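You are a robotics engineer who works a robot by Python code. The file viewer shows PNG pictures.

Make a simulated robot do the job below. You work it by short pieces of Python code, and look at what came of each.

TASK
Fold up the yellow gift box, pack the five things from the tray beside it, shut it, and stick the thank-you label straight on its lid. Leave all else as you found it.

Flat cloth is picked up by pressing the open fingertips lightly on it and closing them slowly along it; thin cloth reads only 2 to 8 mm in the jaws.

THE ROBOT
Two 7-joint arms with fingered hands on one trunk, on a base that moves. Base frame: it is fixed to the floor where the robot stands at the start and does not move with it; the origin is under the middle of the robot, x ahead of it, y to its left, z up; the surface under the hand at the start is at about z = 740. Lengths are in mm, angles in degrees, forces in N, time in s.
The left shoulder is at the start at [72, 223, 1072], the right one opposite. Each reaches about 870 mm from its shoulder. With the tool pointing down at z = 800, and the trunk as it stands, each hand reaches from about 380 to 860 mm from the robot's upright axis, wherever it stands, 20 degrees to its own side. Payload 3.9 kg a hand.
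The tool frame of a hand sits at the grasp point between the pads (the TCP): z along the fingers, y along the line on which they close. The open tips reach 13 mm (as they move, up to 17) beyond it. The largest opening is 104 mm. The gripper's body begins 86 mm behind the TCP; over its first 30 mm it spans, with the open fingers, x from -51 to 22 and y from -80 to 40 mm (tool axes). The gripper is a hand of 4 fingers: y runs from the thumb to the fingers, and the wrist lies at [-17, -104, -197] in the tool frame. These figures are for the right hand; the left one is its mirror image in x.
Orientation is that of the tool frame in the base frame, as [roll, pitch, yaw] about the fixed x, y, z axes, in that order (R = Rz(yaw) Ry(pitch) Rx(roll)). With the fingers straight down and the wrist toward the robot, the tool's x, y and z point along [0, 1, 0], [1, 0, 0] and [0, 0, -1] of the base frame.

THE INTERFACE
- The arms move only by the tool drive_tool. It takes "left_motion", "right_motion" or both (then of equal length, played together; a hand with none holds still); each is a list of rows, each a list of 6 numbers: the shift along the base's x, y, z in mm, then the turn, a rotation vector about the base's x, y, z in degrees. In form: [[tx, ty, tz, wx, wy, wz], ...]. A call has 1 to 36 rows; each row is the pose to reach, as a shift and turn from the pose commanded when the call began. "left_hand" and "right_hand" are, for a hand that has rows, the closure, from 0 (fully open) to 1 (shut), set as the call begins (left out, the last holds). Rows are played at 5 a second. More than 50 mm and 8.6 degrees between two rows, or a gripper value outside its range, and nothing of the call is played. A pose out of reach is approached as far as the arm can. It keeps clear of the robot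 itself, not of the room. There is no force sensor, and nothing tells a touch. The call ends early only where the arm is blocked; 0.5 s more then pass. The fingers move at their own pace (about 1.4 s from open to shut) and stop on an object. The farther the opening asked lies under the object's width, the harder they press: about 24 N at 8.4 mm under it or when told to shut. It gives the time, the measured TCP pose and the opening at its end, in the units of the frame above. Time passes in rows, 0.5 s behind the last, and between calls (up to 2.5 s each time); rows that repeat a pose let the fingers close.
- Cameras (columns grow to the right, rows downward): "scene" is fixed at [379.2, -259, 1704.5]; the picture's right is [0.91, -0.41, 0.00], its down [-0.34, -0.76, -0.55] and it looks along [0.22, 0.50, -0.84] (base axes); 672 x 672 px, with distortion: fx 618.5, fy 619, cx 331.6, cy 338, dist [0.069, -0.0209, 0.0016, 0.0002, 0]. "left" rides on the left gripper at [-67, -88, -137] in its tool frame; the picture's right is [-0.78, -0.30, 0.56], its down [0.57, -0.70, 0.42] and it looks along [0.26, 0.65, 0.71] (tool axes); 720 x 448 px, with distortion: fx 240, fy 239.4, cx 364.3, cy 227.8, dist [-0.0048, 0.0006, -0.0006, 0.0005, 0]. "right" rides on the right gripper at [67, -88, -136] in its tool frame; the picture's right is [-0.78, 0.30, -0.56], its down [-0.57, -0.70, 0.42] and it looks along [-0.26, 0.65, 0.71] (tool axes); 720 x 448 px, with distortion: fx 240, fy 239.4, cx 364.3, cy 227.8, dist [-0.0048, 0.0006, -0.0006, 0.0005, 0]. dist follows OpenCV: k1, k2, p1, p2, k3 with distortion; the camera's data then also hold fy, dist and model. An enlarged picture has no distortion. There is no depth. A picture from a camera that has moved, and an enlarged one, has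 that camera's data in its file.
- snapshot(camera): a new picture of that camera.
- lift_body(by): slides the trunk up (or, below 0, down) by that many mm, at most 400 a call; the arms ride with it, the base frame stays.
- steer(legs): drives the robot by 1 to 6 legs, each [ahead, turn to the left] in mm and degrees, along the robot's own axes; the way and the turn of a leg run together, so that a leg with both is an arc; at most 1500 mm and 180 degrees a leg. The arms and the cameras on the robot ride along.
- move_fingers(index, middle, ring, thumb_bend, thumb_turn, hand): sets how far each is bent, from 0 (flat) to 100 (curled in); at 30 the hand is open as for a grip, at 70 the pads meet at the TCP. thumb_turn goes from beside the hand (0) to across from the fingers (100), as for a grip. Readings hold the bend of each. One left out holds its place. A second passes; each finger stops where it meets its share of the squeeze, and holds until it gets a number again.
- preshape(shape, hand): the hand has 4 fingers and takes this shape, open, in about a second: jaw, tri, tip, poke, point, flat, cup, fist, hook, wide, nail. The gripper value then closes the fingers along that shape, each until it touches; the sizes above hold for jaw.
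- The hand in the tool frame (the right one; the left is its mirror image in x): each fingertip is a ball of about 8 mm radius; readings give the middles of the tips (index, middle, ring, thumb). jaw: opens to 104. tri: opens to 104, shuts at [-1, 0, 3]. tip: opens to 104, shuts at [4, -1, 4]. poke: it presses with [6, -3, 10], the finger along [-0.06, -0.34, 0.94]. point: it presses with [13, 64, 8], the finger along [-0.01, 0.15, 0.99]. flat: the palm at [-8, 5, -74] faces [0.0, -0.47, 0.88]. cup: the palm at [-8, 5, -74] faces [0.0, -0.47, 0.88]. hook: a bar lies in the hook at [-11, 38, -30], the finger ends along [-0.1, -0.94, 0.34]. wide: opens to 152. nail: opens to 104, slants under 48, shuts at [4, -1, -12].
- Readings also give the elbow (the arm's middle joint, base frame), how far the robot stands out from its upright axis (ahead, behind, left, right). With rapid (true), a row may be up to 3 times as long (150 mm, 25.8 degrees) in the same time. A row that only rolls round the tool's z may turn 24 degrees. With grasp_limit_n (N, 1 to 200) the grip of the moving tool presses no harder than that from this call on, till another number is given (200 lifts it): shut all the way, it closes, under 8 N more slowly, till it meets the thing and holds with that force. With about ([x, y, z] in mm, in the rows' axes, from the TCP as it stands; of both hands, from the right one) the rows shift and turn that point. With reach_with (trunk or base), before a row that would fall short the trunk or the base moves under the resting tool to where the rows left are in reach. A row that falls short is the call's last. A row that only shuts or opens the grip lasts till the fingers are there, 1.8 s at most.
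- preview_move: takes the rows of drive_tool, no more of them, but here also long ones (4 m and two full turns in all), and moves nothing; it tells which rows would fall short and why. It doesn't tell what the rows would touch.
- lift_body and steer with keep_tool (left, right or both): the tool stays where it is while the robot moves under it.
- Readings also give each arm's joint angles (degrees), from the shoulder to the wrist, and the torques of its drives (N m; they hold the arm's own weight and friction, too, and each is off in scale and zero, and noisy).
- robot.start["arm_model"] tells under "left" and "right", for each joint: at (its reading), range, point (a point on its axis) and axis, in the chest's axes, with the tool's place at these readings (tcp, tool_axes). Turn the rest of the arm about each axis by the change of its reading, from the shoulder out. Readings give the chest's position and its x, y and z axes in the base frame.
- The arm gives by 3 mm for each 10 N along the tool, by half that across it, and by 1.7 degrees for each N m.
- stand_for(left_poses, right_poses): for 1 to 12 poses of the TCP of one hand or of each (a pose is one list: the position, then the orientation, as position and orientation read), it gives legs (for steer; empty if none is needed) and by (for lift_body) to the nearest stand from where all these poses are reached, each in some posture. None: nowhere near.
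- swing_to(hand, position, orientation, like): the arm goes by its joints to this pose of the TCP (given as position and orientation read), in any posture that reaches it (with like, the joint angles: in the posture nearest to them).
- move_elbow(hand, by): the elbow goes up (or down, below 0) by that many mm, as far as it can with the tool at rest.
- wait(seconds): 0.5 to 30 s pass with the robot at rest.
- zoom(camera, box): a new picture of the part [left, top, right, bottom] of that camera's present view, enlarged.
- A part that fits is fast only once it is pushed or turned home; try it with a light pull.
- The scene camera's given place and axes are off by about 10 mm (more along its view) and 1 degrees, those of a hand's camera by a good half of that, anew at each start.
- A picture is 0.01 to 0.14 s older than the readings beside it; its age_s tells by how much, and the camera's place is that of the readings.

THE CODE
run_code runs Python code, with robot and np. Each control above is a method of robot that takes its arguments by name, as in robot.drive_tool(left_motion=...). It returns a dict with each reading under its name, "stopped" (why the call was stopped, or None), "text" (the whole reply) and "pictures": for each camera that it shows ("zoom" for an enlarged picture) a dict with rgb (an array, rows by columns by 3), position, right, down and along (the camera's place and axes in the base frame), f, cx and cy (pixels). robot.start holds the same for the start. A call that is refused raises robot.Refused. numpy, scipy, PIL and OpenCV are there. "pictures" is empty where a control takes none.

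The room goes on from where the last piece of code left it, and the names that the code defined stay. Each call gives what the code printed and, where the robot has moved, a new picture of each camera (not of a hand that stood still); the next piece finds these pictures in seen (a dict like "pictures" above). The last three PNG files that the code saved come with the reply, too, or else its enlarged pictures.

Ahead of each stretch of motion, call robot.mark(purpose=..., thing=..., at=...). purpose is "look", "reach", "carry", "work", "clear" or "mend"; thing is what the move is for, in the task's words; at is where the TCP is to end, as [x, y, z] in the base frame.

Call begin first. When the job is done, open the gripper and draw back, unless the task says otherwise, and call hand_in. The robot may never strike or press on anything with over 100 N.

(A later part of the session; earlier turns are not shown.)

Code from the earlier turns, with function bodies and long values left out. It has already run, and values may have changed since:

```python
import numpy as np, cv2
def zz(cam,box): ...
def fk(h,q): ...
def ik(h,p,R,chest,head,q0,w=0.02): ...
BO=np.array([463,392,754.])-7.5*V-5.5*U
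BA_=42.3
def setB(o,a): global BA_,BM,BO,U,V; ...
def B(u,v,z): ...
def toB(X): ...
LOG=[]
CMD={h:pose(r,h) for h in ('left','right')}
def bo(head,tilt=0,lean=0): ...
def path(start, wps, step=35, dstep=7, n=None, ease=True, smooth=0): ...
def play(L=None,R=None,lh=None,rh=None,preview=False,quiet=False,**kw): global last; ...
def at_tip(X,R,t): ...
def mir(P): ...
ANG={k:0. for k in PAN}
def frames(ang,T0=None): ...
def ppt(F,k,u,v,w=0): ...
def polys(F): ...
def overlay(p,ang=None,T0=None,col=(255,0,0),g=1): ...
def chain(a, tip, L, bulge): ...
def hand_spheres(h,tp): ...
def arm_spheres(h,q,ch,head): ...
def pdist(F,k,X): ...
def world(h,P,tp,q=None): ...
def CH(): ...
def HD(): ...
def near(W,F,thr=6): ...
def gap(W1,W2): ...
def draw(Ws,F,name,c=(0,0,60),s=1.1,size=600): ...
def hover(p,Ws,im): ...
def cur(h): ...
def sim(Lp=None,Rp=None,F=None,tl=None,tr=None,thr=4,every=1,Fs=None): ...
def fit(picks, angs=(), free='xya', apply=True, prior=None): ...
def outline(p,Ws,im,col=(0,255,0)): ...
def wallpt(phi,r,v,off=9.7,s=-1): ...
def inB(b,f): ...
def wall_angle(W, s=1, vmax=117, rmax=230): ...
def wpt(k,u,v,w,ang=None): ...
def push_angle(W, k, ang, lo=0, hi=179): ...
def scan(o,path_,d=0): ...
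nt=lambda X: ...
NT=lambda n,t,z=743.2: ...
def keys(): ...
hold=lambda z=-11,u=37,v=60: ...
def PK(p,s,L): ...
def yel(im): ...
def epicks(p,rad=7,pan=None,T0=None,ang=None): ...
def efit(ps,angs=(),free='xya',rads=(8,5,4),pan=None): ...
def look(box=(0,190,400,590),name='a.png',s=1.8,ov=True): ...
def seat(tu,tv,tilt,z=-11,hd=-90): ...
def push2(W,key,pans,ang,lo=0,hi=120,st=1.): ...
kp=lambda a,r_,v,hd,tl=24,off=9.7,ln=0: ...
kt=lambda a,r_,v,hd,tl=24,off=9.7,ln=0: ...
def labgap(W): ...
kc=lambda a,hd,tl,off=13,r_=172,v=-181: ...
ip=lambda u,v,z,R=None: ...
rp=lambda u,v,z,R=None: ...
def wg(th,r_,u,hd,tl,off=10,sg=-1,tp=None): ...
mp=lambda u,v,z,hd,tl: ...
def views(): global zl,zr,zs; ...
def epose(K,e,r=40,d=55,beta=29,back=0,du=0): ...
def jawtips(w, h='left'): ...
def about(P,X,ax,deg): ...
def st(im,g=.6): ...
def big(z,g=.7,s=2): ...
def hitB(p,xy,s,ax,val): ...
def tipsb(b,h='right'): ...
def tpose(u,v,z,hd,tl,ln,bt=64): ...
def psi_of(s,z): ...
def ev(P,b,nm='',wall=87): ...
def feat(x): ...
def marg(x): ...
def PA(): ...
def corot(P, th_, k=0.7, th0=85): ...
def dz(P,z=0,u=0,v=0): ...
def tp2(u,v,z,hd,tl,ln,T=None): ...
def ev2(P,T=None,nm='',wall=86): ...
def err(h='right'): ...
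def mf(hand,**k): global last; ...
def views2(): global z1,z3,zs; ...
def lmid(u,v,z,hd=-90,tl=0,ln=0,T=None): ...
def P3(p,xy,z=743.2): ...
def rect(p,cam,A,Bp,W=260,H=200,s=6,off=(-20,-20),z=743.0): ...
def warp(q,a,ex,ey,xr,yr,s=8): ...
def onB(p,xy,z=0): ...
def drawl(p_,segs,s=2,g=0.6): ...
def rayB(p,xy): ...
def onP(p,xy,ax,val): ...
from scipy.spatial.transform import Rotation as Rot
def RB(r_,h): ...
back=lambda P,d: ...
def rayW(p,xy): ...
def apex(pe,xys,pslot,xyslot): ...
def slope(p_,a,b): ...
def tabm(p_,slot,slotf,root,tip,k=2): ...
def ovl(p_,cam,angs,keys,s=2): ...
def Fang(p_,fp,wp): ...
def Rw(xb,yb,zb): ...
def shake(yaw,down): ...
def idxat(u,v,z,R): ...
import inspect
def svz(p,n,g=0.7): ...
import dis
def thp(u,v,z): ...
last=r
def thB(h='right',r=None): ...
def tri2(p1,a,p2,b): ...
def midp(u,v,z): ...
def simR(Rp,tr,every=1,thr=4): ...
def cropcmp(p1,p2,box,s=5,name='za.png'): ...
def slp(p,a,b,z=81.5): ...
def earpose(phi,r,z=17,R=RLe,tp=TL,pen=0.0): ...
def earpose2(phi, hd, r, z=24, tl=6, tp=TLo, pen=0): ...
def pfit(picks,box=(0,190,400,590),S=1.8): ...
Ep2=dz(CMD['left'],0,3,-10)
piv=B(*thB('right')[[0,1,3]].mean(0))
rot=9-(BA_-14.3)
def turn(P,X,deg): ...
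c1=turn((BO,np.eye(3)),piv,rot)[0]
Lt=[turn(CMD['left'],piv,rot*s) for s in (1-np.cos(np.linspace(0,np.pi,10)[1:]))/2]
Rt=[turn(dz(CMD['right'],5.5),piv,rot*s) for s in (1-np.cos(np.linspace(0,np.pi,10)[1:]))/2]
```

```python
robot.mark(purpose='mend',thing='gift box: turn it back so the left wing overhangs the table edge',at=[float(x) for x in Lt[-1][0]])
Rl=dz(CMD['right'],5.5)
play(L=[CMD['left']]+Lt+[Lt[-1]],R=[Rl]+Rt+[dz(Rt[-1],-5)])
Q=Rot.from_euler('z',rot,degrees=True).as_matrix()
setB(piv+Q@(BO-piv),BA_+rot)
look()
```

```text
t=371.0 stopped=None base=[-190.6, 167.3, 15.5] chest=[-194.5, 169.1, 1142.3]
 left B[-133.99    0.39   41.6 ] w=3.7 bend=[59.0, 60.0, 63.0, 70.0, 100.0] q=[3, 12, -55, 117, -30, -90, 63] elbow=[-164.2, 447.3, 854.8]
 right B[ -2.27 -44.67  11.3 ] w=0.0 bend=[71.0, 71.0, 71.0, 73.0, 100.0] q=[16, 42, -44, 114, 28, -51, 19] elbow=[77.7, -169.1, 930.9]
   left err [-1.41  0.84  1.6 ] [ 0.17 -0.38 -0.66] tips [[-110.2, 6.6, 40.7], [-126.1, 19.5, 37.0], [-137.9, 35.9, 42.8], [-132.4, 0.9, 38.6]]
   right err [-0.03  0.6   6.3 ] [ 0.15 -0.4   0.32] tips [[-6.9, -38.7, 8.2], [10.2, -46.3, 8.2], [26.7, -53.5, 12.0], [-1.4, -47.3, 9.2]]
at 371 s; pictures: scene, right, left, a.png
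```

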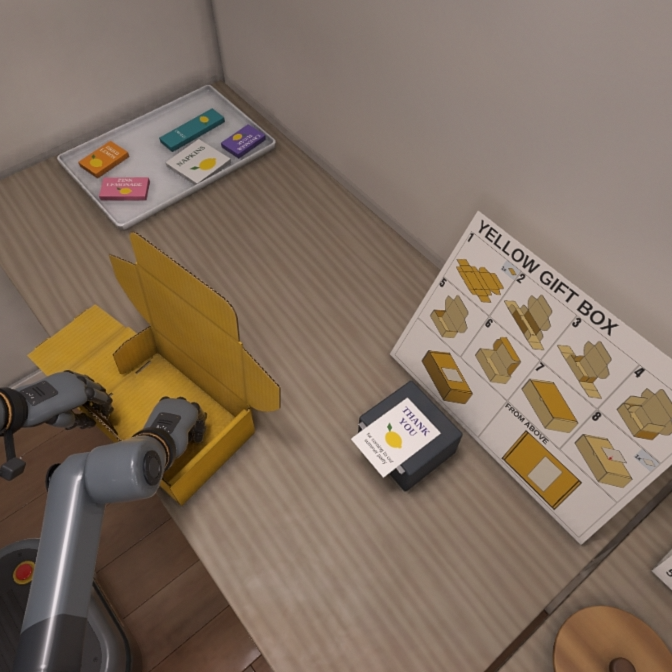

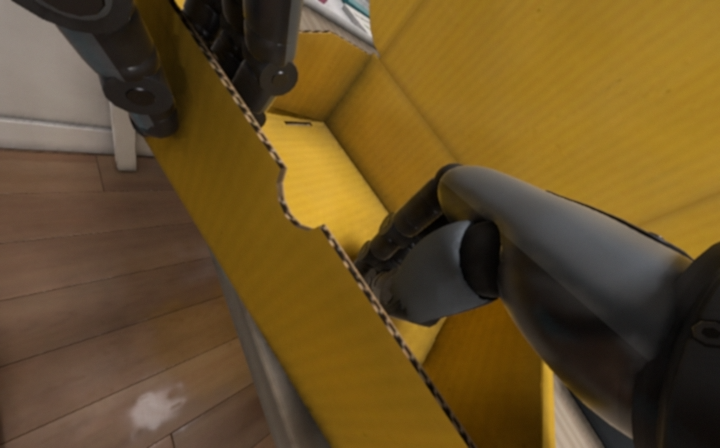

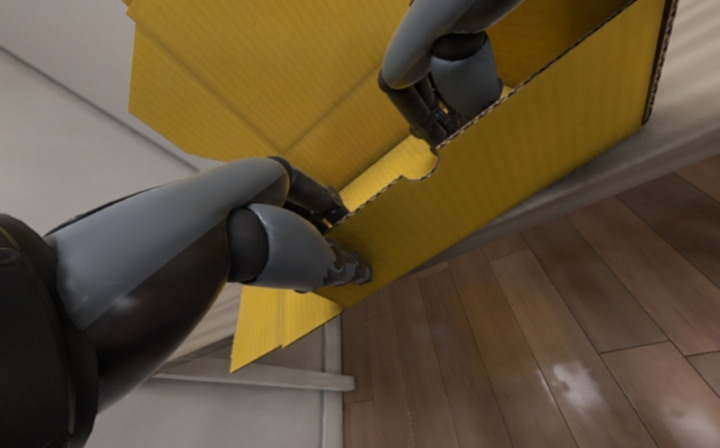

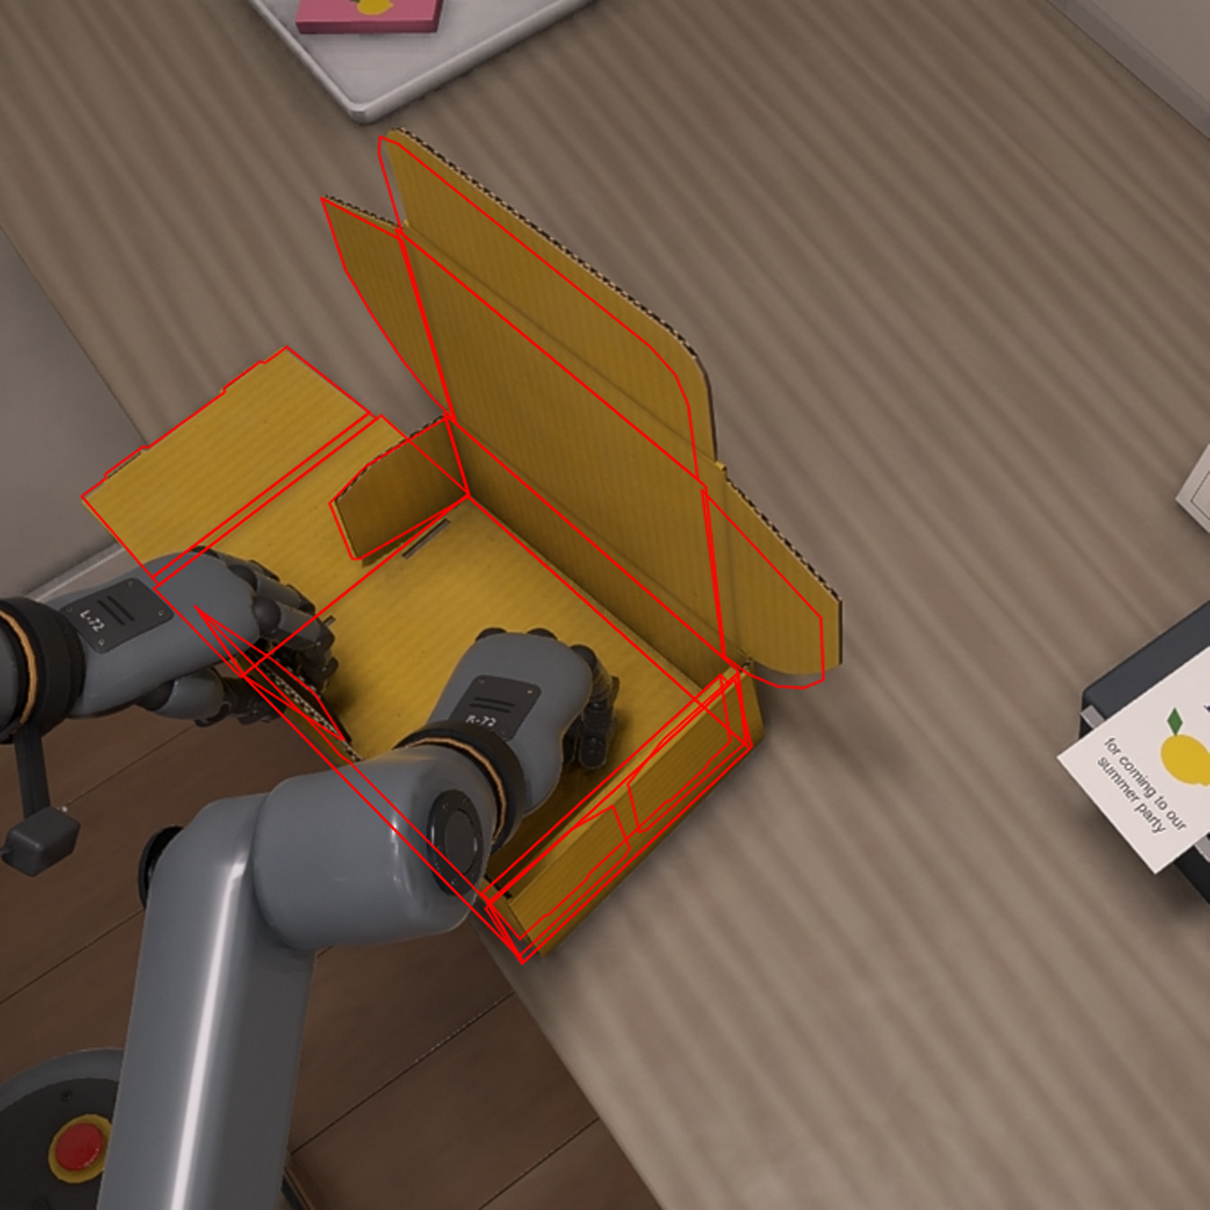

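```python
pfit([((73.2,287.5,0),(287,347)),((-73.2,287.5,0),(83,496)),((-80.4,-121,-1.5),(541,953)),((80.4,-121,-1.5),(765,733)),((42,113.7,0),(425,537))])
ANG.update(F=90,eLF=86)
TLw=jawtips(62,'left')
def panpose(O,d,nrm,Lp,r,u,R,tp=TLw,pen=0.0,umax=76):
    # panel line in (v,z): origin O, direction d, hand on the +nrm side; middle tip at radius r and depth u
    Xs,rs,Ns=hand_spheres('left',tp); Q=(BM.T@R@(Xs-tp[1]).T).T
    al=r+Q[:,1:]@d; uu=u+Q[:,0]
    dd=np.hypot(np.maximum(0,np.maximum(al-Lp,-al)),np.maximum(0,abs(uu)-umax))
    ok=(dd<rs)&np.array([not n.startswith(('th','palm','wrist','cam')) for n in Ns])
    lead=-(Q[:,1:]@nrm)+np.sqrt(np.maximum(rs**2-dd**2,0))
    i=np.argmax(np.where(ok,lead,-1e9)); s=lead[i]+1-pen
    p=O+r*d+s*nrm
    return at_tip(B(u,p[0],p[1]),R,tp[1]),(Ns[i],round(al[i]),round(s,1))
def wingpose(th,r,u,hd,tl,pen=0):
    a=np.radians(th)
    return panpose(np.array([120,-1.]),np.array([np.cos(a),np.sin(a)]),np.array([np.sin(a),-np.cos(a)]),168,r,u,bo(hd,tl,0),pen=pen)
def rollpose(psi,r,u,hd,tl,pen=0):
    t1=np.radians(min(psi,90)); a=np.radians(psi)
    O=np.array([120,80.5])+6*np.array([-np.sin(t1),np.cos(t1)])
    return panpose(O,np.array([-np.sin(a),np.cos(a)]),np.array([np.cos(a),np.sin(a)]),80,r,u,bo(hd,tl,0),pen=pen)
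WP=[(0,142,-66,-83,62,-8),(0,142,-66,-83,62,0),(15,141,-66,-83,62,0),(30,140,-64,-84,62,0),(45,138,-54,-86,62,0),(60,136,-36,-88,62,0),(75,134,-18,-90,62,0),(90,132,-8,-90,60,0)]
Wp=[];Fs=[]
for th,r,u,hd,tl,pen in WP:
    P,info=wingpose(th,r,u,hd,tl,pen); Wp.append(P); Fs.append(frames({**ANG,'sL':th})); print(th,np.round(toB(P[0])),np.round(toB(P[0]+P[1]@TLw[1])),info)
RP=[(22,45,-5,52),(45,46,-3,42),(68,47,0,32),(90,48,0,22),(112,50,0,12),(135,52,0,3),(155,53,0,-4),(170,53,0,-7),(180,53,0,-8)]
Rp2=[]
for psi,r,u,tl in RP:
    P,info=rollpose(psi,r,u,-90,tl); Rp2.append(P); Fs.append(frames({**ANG,'sL':90,'eLF':90,'eLB':90,'pL':min(psi,90),'iL':psi-min(psi,90)})); print(psi,np.round(toB(P[0])),np.round(toB(P[0]+P[1]@TLw[1])),info)
def simL(Lp,tl,Fs=None,thr=5,Rp=None,tr=None):
    Rc=(np.array(last['right_position']),CMD['right'][1])
    import io,contextlib
    f=io.StringIO()
    with contextlib.redirect_stdout(f): sim(Lp,Rp or [Rc]*len(Lp),tl=tl,tr=tr,Fs=Fs,thr=thr)
    for l in f.getvalue().splitlines():
        if ' R {' in l and Rp is None: l=l[:l.index(' R {')]
        print(l)
simL(Wp+Rp2,TLw,Fs)
```

```text
n,t [388.2 178.3] head 10.39 res [-2.1 -2.   0.2  1.4  0.1  0.7 -1.3  0.7  3.  -1.2]
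0 [-80. 286. -76.] [-66. 262. -45.] ('midM', 171, np.float64(44.4))
0 [-80. 286. -68.] [-66. 262. -37.] ('midM', 171, np.float64(36.4))
15 [-80. 287. -21.] [-66. 263.  10.] ('midM', 170, np.float64(26.4))
30 [-78. 275.  23.] [-64. 250.  53.] ('midM', 167, np.float64(18.2))
45 [-67. 252.  57.] [-54. 227.  87.] ('midM', 156, np.float64(13.0))
60 [-48. 221.  82.] [-36. 196. 112.] ('midT', 136, np.float64(8.7))
75 [-29. 189.  96.] [-18. 163. 126.] ('midT', 134, np.float64(8.7))
90 [-19. 155. 101.] [ -8. 129. 131.] ('midT', 132, np.float64(8.7))
22 [-16. 140. 105.] [ -5. 109. 131.] ('midT', 45, np.float64(8.7))
45 [-14. 124. 104.] [ -3.  89. 123.] ('midT', 46, np.float64(8.7))
68 [-11. 112.  95.] [ -0.  74. 108.] ('midT', 47, np.float64(8.7))
90 [-11. 105.  82.] [-0. 66. 89.] ('midT', 48, np.float64(8.7))
112 [-11. 104.  70.] [ 0. 64. 70.] ('midT', 50, np.float64(8.7))
135 [-11. 110.  56.] [-0. 71. 50.] ('idxT', 51, np.float64(8.7))
155 [-11. 122.  47.] [ 0. 84. 36.] ('idxT', 52, np.float64(8.9))
170 [-11. 134.  43.] [-0. 96. 30.] ('idxT', 52, np.float64(9.1))
180 [-11. 142.  41.] [ -0. 105.  28.] ('idxT', 52, np.float64(9.2))
0 gap (288.7, 'midT', 'idxM')  L {}
1 gap (287.1, 'midT', 'idxM')  L {'iL/midP': 0.2, 'iL/midM': 0.1, 'iL/ringM': 3.8}
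2 gap (280.7, 'midT', 'idxP')  L {'iL/midP': 4.6, 'iL/midM': -0.0, 'iL/midT': 5.0, 'iL/ringM': 4.3}
3 gap (264.3, 'midT', 'idxP')  L {'iL/midM': -0.1, 'iL/midT': 0.6, 'iL/ringM': 4.1, 'iL/ringT': 4.1}
4 gap (237.0, 'midT', 'idxP')  L {'iL/idxT': 3.7, 'iL/midM': -0.3, 'iL/midT': -0.3, 'iL/ringM': 4.1, 'iL/ringT': 4.1}
5 gap (203.8, 'midT', 'idxP')  L {'iL/idxT': -0.3, 'iL/midM': -0.1, 'iL/midT': -0.5, 'iL/ringM': 4.5, 'iL/ringT': 2.3}
6 gap (171.4, 'midT', 'idxP')  L {'iL/idxT': 0.1, 'iL/midM': 4.1, 'iL/midT': -0.7, 'iL/ringT': 2.2}
7 gap (138.3, 'midT', 'idxP')  L {'iL/idxT': -0.2, 'iL/midT': -1.0, 'iL/ringT': 2.5}
8 gap (119.1, 'midT', 'idxP')  L {'iL/idxT': -1.2, 'iL/midT': -1.9, 'iL/ringT': 1.9}
9 gap (98.2, 'midT', 'idxP')  L {'iL/idxT': -2.1, 'iL/midT': -2.8, 'iL/ringT': 1.2}
10 gap (80.0, 'midT', 'idxP')  L {'iL/idxT': -2.8, 'iL/midT': -3.3, 'iL/ringT': 0.6}
11 gap (69.0, 'midM', 'idxP')  L {'iL/idxT': -3.2, 'iL/midT': -3.5, 'iL/ringT': 0.2}
12 gap (63.4, 'midM', 'idxP')  L {'iL/idxT': -3.5, 'iL/midT': -3.7, 'iL/ringT': -0.4}
13 gap (66.0, 'midP', 'idxP')  L {'iL/idxT': -3.5, 'iL/midT': -3.4, 'iL/ringT': -0.8}
14 gap (73.9, 'midP', 'idxP')  L {'iL/idxM': 4.2, 'iL/idxT': -3.0, 'iL/midT': -2.7, 'iL/ringT': -0.8}
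15 gap (84.4, 'midP', 'idxP')  L {'iL/idxM': 1.7, 'iL/idxT': -2.4, 'iL/midT': -2.0, 'iL/ringT': -0.9}
16 gap (92.8, 'midP', 'idxP')  L {'eLF/idxT': 4.0, 'pL/idxP': 1.2, 'iL/idxP': 0.3, 'iL/idxM': -0.3, 'iL/idxT': -2.0, 'iL/midT': -1.5, 'iL/ringT': -0.9}
q {'left': array([ 70.49,  61.  , -92.82,  91.64, -66.83,  40.06, 128.09]), 'right': array([ 16.05,  42.5 , -43.55, 114.07,  28.54, -51.35,  18.97])}
at 371 s; pictures: 905_zoom.png
```

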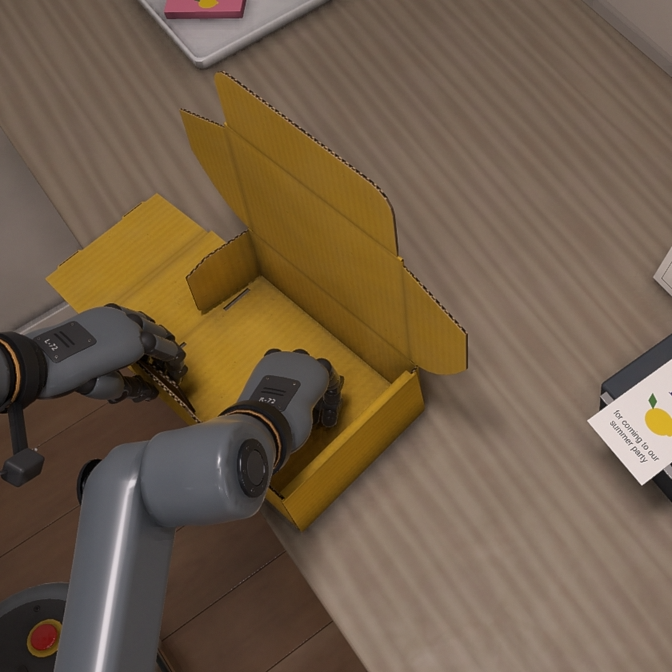

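```python
L0=CMD['left']; print(toB(L0[0]))
wt=[(B(-79,100,42),bo(0,5)),(B(-82,150,44),bo(-8,8)),(B(-100,215,44),bo(-35,25)),(B(-135,285,10),bo(-66,48)),(B(-125,292,-60),bo(-80,60)),Wp[0]]
pt=[L0]*3+path(L0,wt,step=38,dstep=8,smooth=1)
print(len(pt))
simL(pt[3:],TLw,[frames({**ANG,'eLF':86})]*len(pt))
play(L=pt,preview=True)
```

```text
[-89.87  71.36  40.  ]
19
0 gap (29.3, 'cam', 'j6')  L {'eLF/ringP': -2.6, 'eLF/ringM': -9.6, 'eLF/ringT': -9.0}
1 gap (61.6, 'cam', 'cam')  L {'eLF/midP': -2.1, 'eLF/midM': -6.8, 'eLF/midT': -6.8}
2 gap (105.0, 'cam', 'cam')  L {'eLF/idxP': 1.8, 'eLF/idxM': 0.0, 'eLF/idxT': 0.0}
3 gap (148.0, 'cam', 'cam')  L {}
4 gap (176.8, 'idxM', 'idxP')  L {}
5 gap (191.4, 'idxT', 'idxP')  L {}
6 gap (206.7, 'idxT', 'idxP')  L {}
7 gap (223.0, 'idxT', 'idxP')  L {}
8 gap (239.6, 'idxM', 'cam')  L {}
9 gap (253.7, 'idxT', 'cam')  L {}
10 gap (268.2, 'idxT', 'cam')  L {}
11 gap (283.6, 'idxT', 'cam')  L {}
12 gap (296.2, 'midT', 'idxM')  L {}
13 gap (296.9, 'midT', 'idxM')  L {'iL/ringM': 0.8, 'iL/ringT': 2.6}
14 gap (292.5, 'midT', 'idxM')  L {}
15 gap (288.7, 'midT', 'idxM')  L {}
q {'left': array([  5.8 ,  39.35, -43.16,  46.92, -14.64,  88.95,  36.66]), 'right': array([ 16.05,  42.5 , -43.55, 114.07,  28.54, -51.35,  18.97])}
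every row is in reach
left fingertips at the last pose, as now bent (base frame): [[138.0, 480.0, 686.0], [155.0, 490.0, 680.0], [169.0, 505.0, 683.0], [139.0, 493.0, 667.0]]
at 371 s; pictures: scene
```

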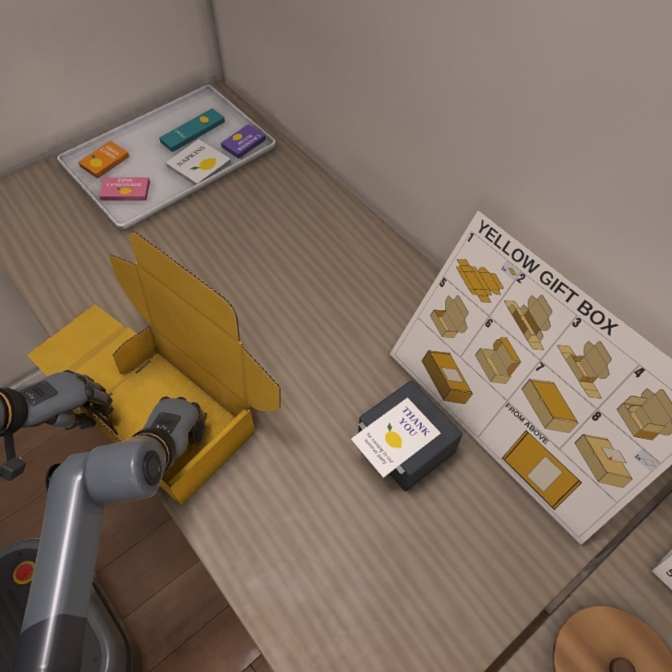

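```python
print([LOG[i]['right_joint angles'] for i in (49,50,51,52)])
wt=[(B(-83,100,42),bo(0,5)),(B(-82,150,44),bo(-8,8)),(B(-100,215,44),bo(-35,25)),(B(-138,285,8),bo(-66,48)),(B(-128,292,-74),bo(-80,60)),Wp[0]]
pt=[L0]*2+path(L0,wt,step=38,dstep=8,smooth=1)
simL(pt[-5:],TLw,[frames({**ANG,'eLF':86})]*5)
robot.mark(purpose='reach',thing='left side wall of the gift box, from under its overhanging corner',at=[float(x) for x in Wp[0][0]])
play(L=pt,lh=0.6)
look()
```

```text
[[17.2, 34.3, -22.8, 106.9, 69.8, -83.9, -53.2], [1.8, 28.8, 15.8, 57.2, 112.9, -105.9, -110.9], [4.4, 24.3, 9.6, 90.2, 121.4, -96.2, -80.9], [7.9, 34.5, -10.9, 115.1, 86.7, -81.7, -58.2]]
0 gap (285.6, 'idxT', 'cam')  L {}
1 gap (298.3, 'midT', 'idxM')  L {}
2 gap (299.2, 'midT', 'idxM')  L {}
3 gap (293.6, 'midT', 'idxM')  L {}
4 gap (288.7, 'midT', 'idxM')  L {}
q {'left': array([  5.87,  39.48, -43.48,  46.99, -14.33,  88.9 ,  36.55]), 'right': array([ 16.05,  42.5 , -43.55, 114.07,  28.54, -51.35,  18.97])}
t=380.7 stopped=None base=[-190.6, 167.3, 15.5] chest=[-194.3, 168.9, 1142.2]
 left B[-79.16 289.32 -75.2 ] w=61.7 bend=[46.0, 47.0, 47.0, 47.0, 100.0] q=[6, 39, -42, 46, -15, 89, 37] elbow=[-179.7, 577.0, 909.4]
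 right B[-11.24 -41.27  11.3 ] w=0.0 bend=[71.0, 71.0, 71.0, 73.0, 100.0] q=[16, 42, -44, 114, 28, -51, 19] elbow=[74.4, -170.1, 928.2]
   left err [0.89 3.19 0.75] [ 0.02 -0.2   0.11] tips [[-86.6, 267.2, -44.2], [-65.7, 268.5, -43.6], [-44.3, 275.4, -41.4], [-81.4, 305.1, -111.0]]
   right err [0.36 0.82 6.3 ] [-0.12 -0.41  0.32] tips [[-11.4, -33.7, 8.2], [-2.1, -50.0, 8.2], [6.8, -65.6, 12.0], [-12.1, -43.9, 9.2]]
at 381 s; pictures: scene, left, a.png
```

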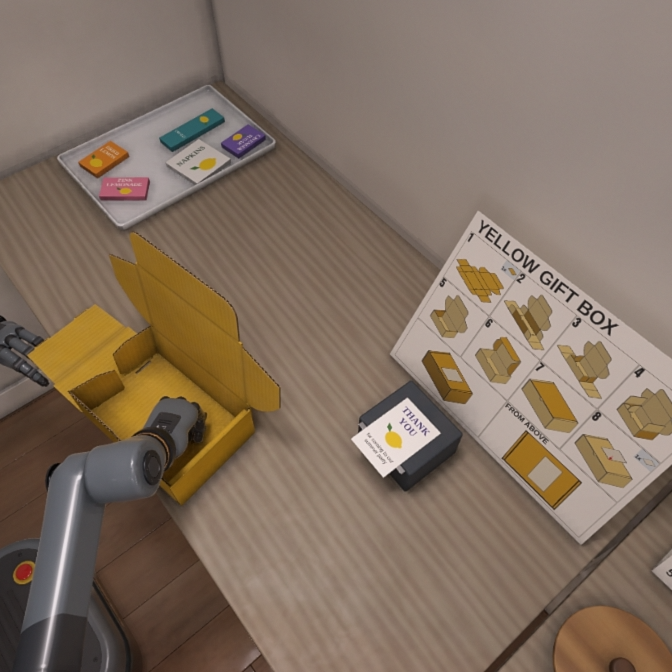

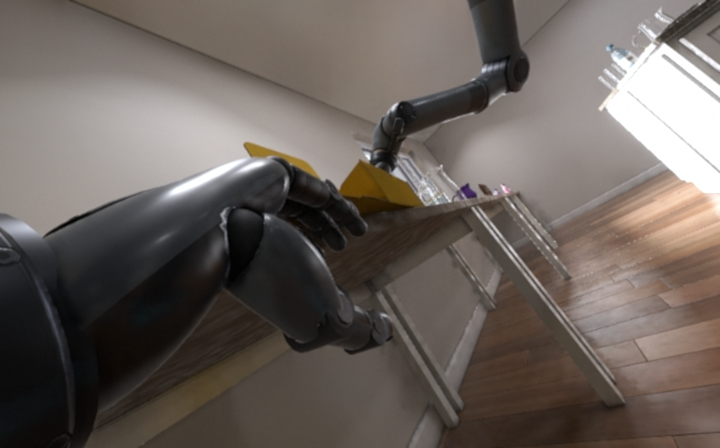

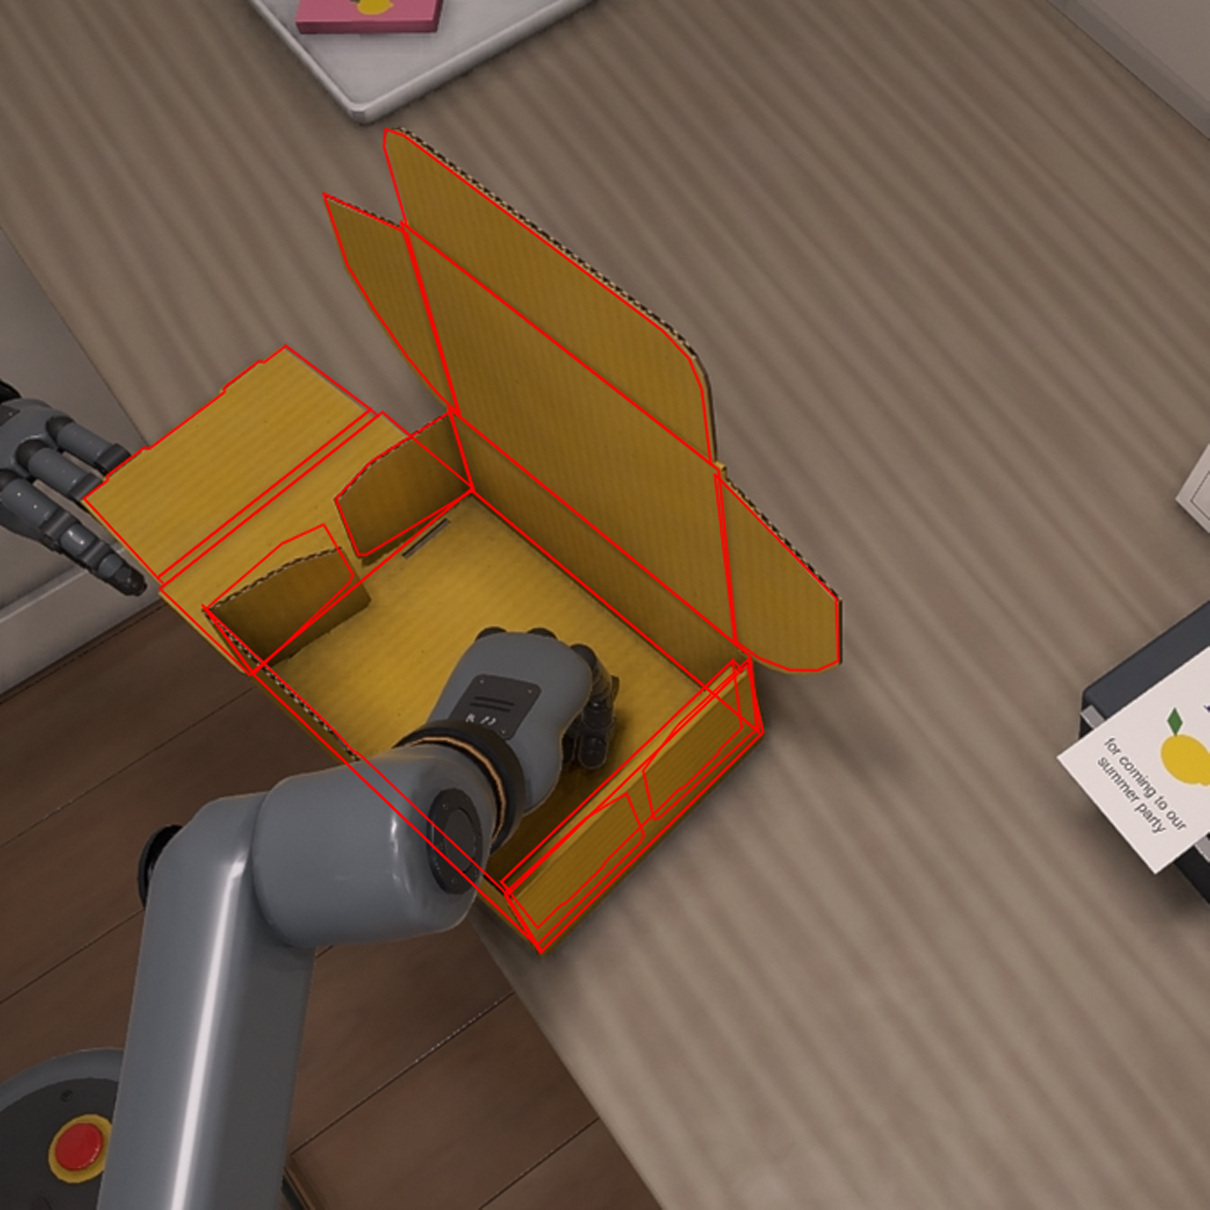

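```python
ANG.update(eLF=102)
TLw=np.array(last['left_fingertips']); print(TLw)
RP=[(22,45,-5,52),(45,46,-3,42),(68,47,0,32),(90,48,0,22),(112,50,0,12),(135,51,0,3),(155,52,0,-5),(170,52,0,-9),(180,52,0,-11)]
Rp2=[rollpose(psi,r,u,-90,tl)[0] for psi,r,u,tl in RP]
pw=path(CMD['left'],Wp[1:],step=22,smooth=0); prl=path(Wp[-1],Rp2,step=14,dstep=6,ease=False)
print(len(pw),len(prl))
def qpath(h,Ps):
    q=np.array(last[h+'_joint angles'],float); out=[]
    for P in Ps:
        o=ik(h,P,q,CH(),HD()) if False else None
    return out
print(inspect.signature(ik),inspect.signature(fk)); dis.dis(sim) if False else None
print(type(CH),type(HD))
play(L=pw+prl,preview=True)
```

```text
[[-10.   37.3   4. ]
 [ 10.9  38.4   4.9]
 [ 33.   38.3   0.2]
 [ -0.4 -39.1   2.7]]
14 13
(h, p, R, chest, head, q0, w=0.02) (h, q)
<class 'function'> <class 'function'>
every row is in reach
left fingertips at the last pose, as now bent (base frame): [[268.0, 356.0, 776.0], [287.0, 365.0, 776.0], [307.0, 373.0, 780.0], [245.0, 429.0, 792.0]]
at 381 s; pictures: scene
```

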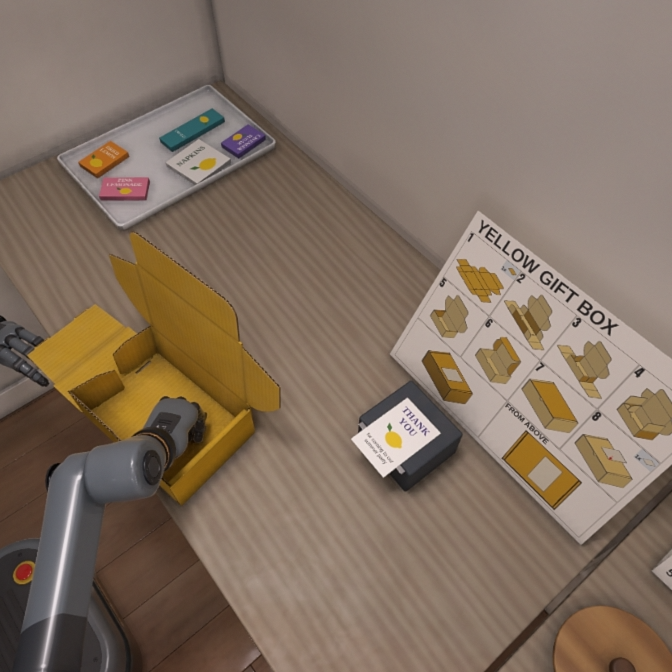

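```python
def qpath(h,Ps,every=2,q=None):
    q=np.array(last[h+'_joint angles'],float) if q is None else np.array(q,float)
    for i,P in enumerate(Ps):
        o=ik(h,P[0],P[1],CH(),HD(),q); q=o[0]
        if i%every==0 or i==len(Ps)-1: print(i,np.round(q),np.round(o[1],1) if np.isscalar(o[1]) else np.round(o[1],1))
    return q
qpath('left',pw+prl)
```

```text
0 [  4.  40. -41.  50. -16.  88.  38.] 0.0
2 [ -0.  46. -38.  63. -15.  83.  42.] 0.0
4 [ -3.  50. -35.  74. -15.  78.  46.] 0.0
6 [ -3.  53. -33.  81. -16.  74.  50.] 0.0
8 [  1.  53. -34.  83. -17.  70.  54.] 0.0
10 [  7.  51. -36.  83. -18.  68.  57.] 0.0
12 [ 11.  49. -38.  83. -19.  64.  60.] 0.0
14 [ 14.  51. -40.  86. -23.  57.  65.] 0.0
16 [ 21.  56. -45.  91. -31.  48.  74.] 0.0
18 [ 30.  59. -53.  93. -39.  42.  86.] 0.0
20 [ 40.  61. -62.  93. -50.  39. 100.] 0.0
22 [ 51.  61. -71.  93. -61.  39. 115.] 0.0
24 [ 60.  59. -78.  91. -71.  43. 128.] 0.0
26 [ 65.  59. -83.  91. -77.  48. 134.] 0.0
at 381 s; pictures: none, as the robot has not moved
```

```python
robot.mark(purpose='work',thing='left side wall of the gift box: raise it',at=[float(x) for x in pw[-1][0]])
play(L=pw,R=[dz(CMD['right'],-2)])
ANG.update(sL=90)
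look()
```

```text
t=384.4 stopped=None base=[-190.6, 167.3, 15.5] chest=[-195.0, 169.1, 1142.2]
 left B[-20.74 155.92 102.  ] w=61.6 bend=[46.0, 47.0, 47.0, 47.0, 100.0] q=[12, 48, -39, 83, -20, 63, 60] elbow=[-162.6, 618.4, 949.1]
 right B[-11.2  -41.18  11.3 ] w=0.0 bend=[71.0, 71.0, 71.0, 73.0, 100.0] q=[16, 42, -44, 114, 28, -51, 19] elbow=[76.6, -168.8, 932.6]
   left err [-1.74  0.51  0.61] [-0.1  -0.1  -0.19] tips [[-30.9, 133.9, 132.3], [-10.1, 134.3, 133.3], [12.1, 136.5, 135.2], [-21.0, 173.1, 66.8]]
   right err [0.41 0.91 8.3 ] [-0.16 -0.54  0.32] tips [[-11.4, -33.7, 8.2], [-2.1, -49.9, 8.2], [6.8, -65.5, 12.1], [-12.0, -43.8, 9.2]]
at 384 s; pictures: scene, left, a.png
```

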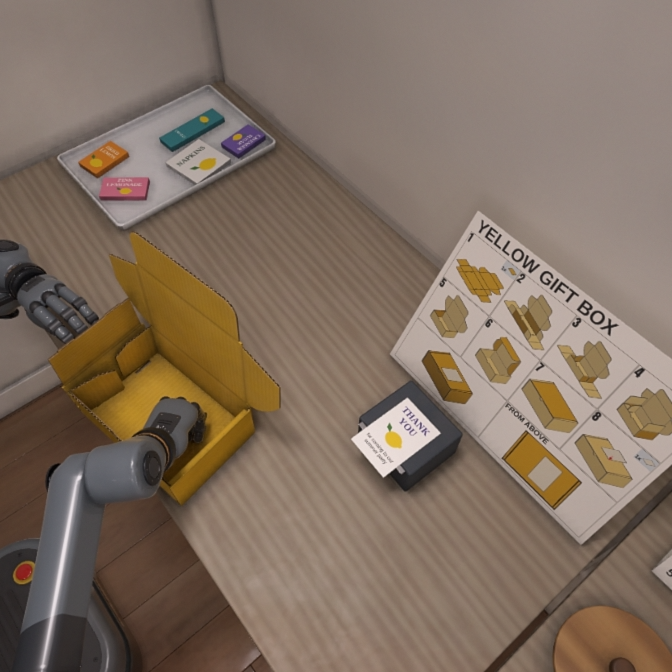

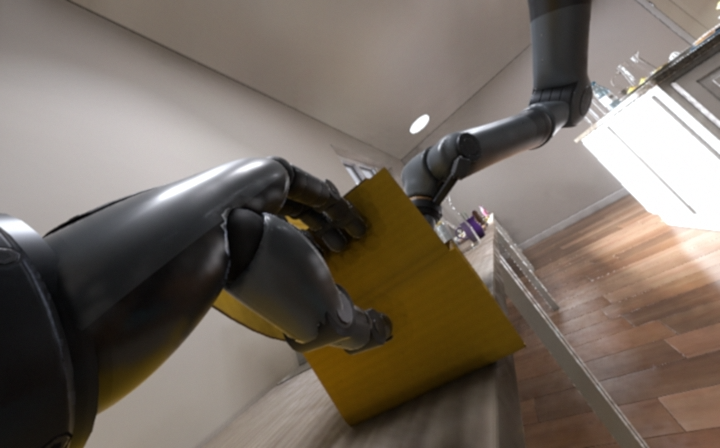

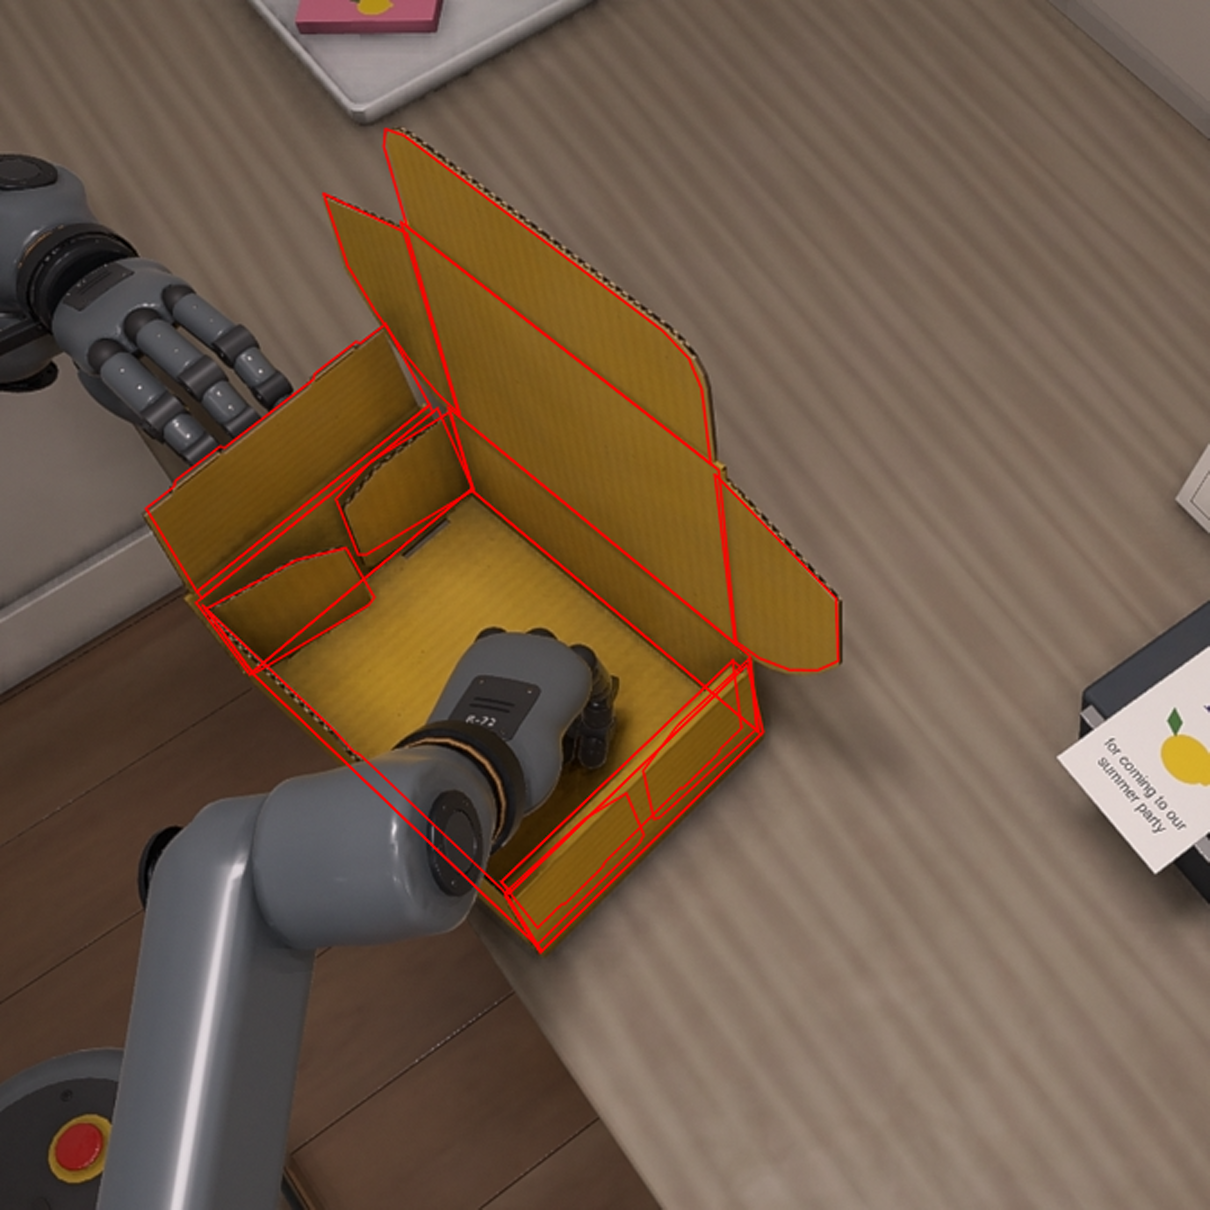

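```python
P122=rollpose(123,50.5,0,-90,8)[0]
p1=path(CMD['left'],Rp2[:5]+[P122],step=13,dstep=6)
print(len(p1))
robot.mark(purpose='work',thing='left inner flap of the gift box: roll it over the ears',at=[float(x) for x in Rp2[-1][0]])
play(L=p1)
ANG.update(pL=90,iL=33,eLB=90)
look()
```

```text
11
t=387.2 stopped=None base=[-190.6, 167.3, 15.5] chest=[-195.7, 168.4, 1141.5]
 left B[-11.43 108.17  65.3 ] w=61.5 bend=[46.0, 46.0, 47.0, 47.0, 100.0] q=[52, 61, -73, 92, -61, 39, 116] elbow=[-46.1, 657.7, 1078.1]
 right B[-11.16 -41.09  11.3 ] w=0.0 bend=[71.0, 71.0, 71.0, 73.0, 100.0] q=[16, 42, -44, 114, 28, -51, 19] elbow=[76.6, -168.8, 932.6]
   left err [-0.43  1.48  2.18] [-0.2  -0.1   0.01] tips [[-21.4, 70.7, 66.6], [-0.3, 69.7, 66.8], [21.6, 70.2, 70.6], [-11.8, 146.5, 57.1]]
   right err [0.45 1.   8.3 ] [-0.16 -0.54  0.32] tips [[-11.3, -33.6, 8.2], [-2.1, -49.8, 8.2], [6.9, -65.4, 12.1], [-12.0, -43.7, 9.2]]
at 387 s; pictures: scene, left, a.png
```

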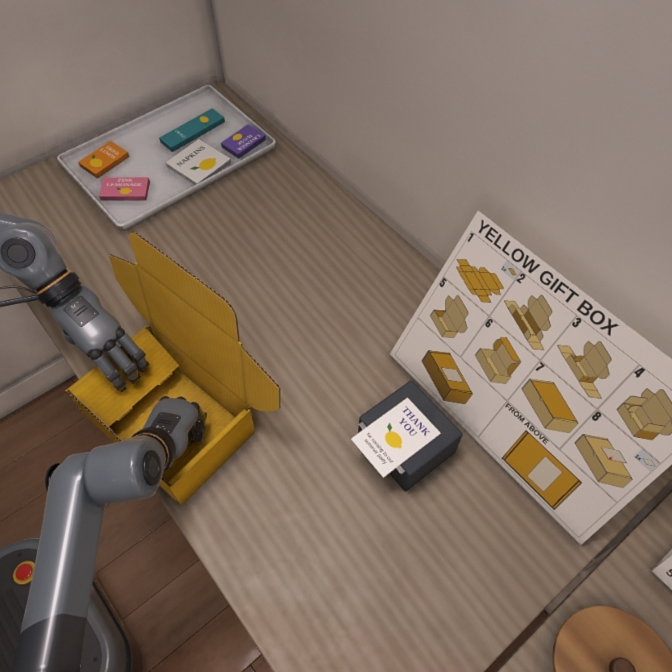

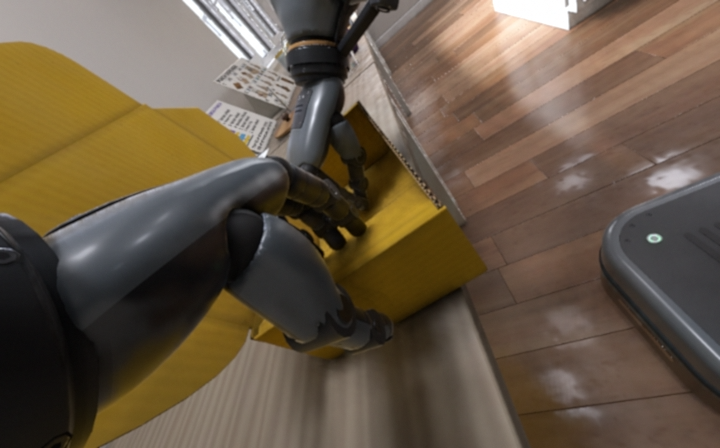

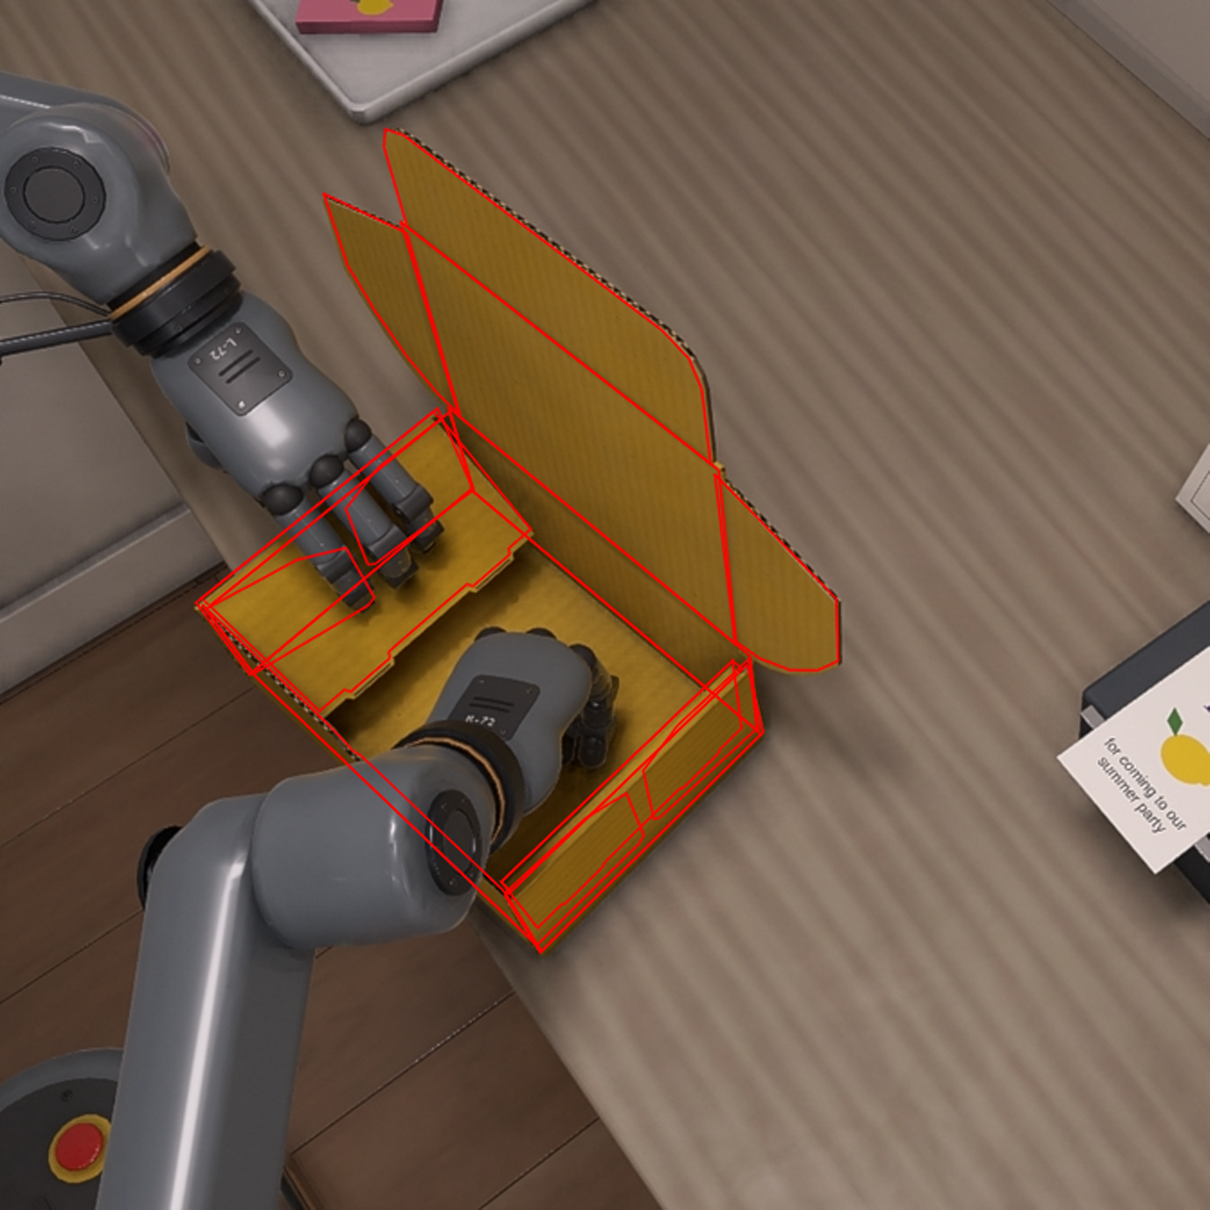

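```python
svz(zz('left',[410,180,480,230]),'za.png',0.55)
svz(zz('right',[130,0,380,170]),'zb.png',0.6)
svz(zz('scene',[55,375,95,415]),'zc.png',0.6)
```

```text
at 387 s; pictures: za.png, zb.png, zc.png
```

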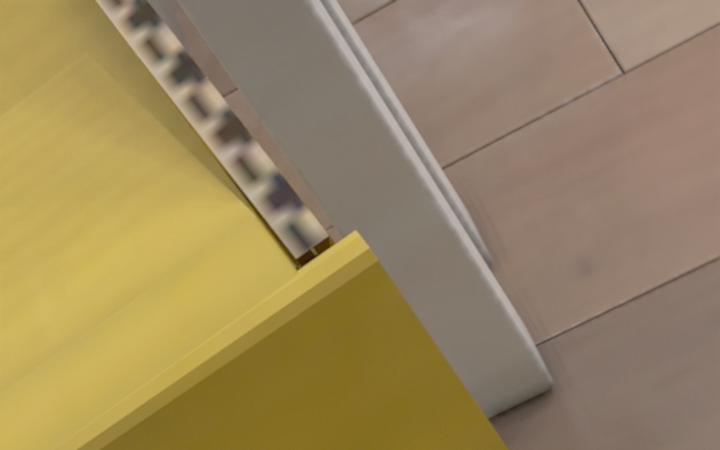

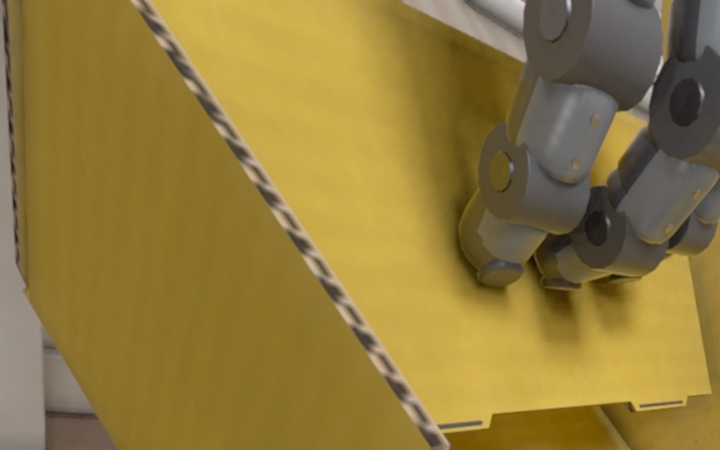

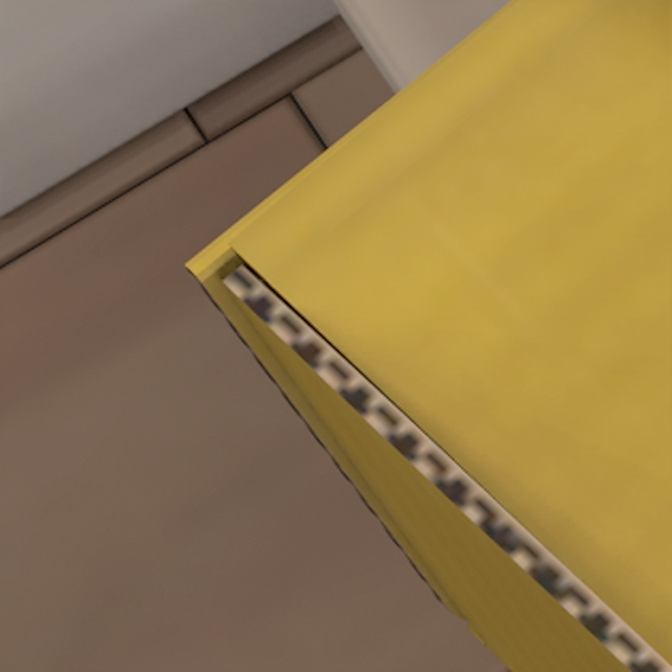

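```python
def lm(u,v,z,tl): return at_tip(B(u,v,z),bo(-90,tl,0),TLw[1])
print(toB(CMD['left'][0]+CMD['left'][1]@TLw[1]))
wps_=[lm(0,70,48,3),lm(0,78,35,-2),lm(0,86,28,-5),lm(0,96,28.5,-8),lm(0,106,30,-10)]
p2=path(CMD['left'],wps_,step=8.5,dstep=5)
print(len(p2))
play(L=p2,R=[dz(CMD['right'],-2)])
svz(zz('left',[410,150,510,220]),'za.png',0.55)
svz(zz('right',[200,20,380,170]),'zb.png',0.6)
svz(zz('scene',[60,310,190,440]),'zc.png',0.6)
```

```text
[-0.1  67.98 63.61]
8
t=389.3 stopped=None base=[-190.6, 167.3, 15.5] chest=[-193.8, 167.6, 1143.5]
 left B[-12.54 140.49  41.9 ] w=64.9 bend=[43.0, 43.0, 45.0, 46.0, 100.0] q=[64, 60, -83, 91, -75, 46, 132] elbow=[-16.3, 650.9, 1113.2]
 right B[-10.46 -37.89  11.2 ] w=0.0 bend=[71.0, 71.0, 71.0, 74.0, 100.0] q=[16, 42, -44, 114, 28, -50, 19] elbow=[77.4, -166.7, 927.9]
   left err [-1.64 -2.48  0.41] [-0.6  -0.1  -0.19] tips [[-23.7, 98.5, 31.1], [-1.0, 98.9, 30.9], [20.0, 99.6, 35.4], [-12.8, 179.5, 45.6]]
   right err [ 1.15  4.2  10.2 ] [ 0.38 -0.7   0.52] tips [[-10.5, -29.7, 7.1], [-1.3, -46.5, 8.0], [7.6, -62.2, 11.8], [-11.2, -40.5, 9.1]]
at 390 s; pictures: scene, right, left, za.png, zb.png, zc.png
```

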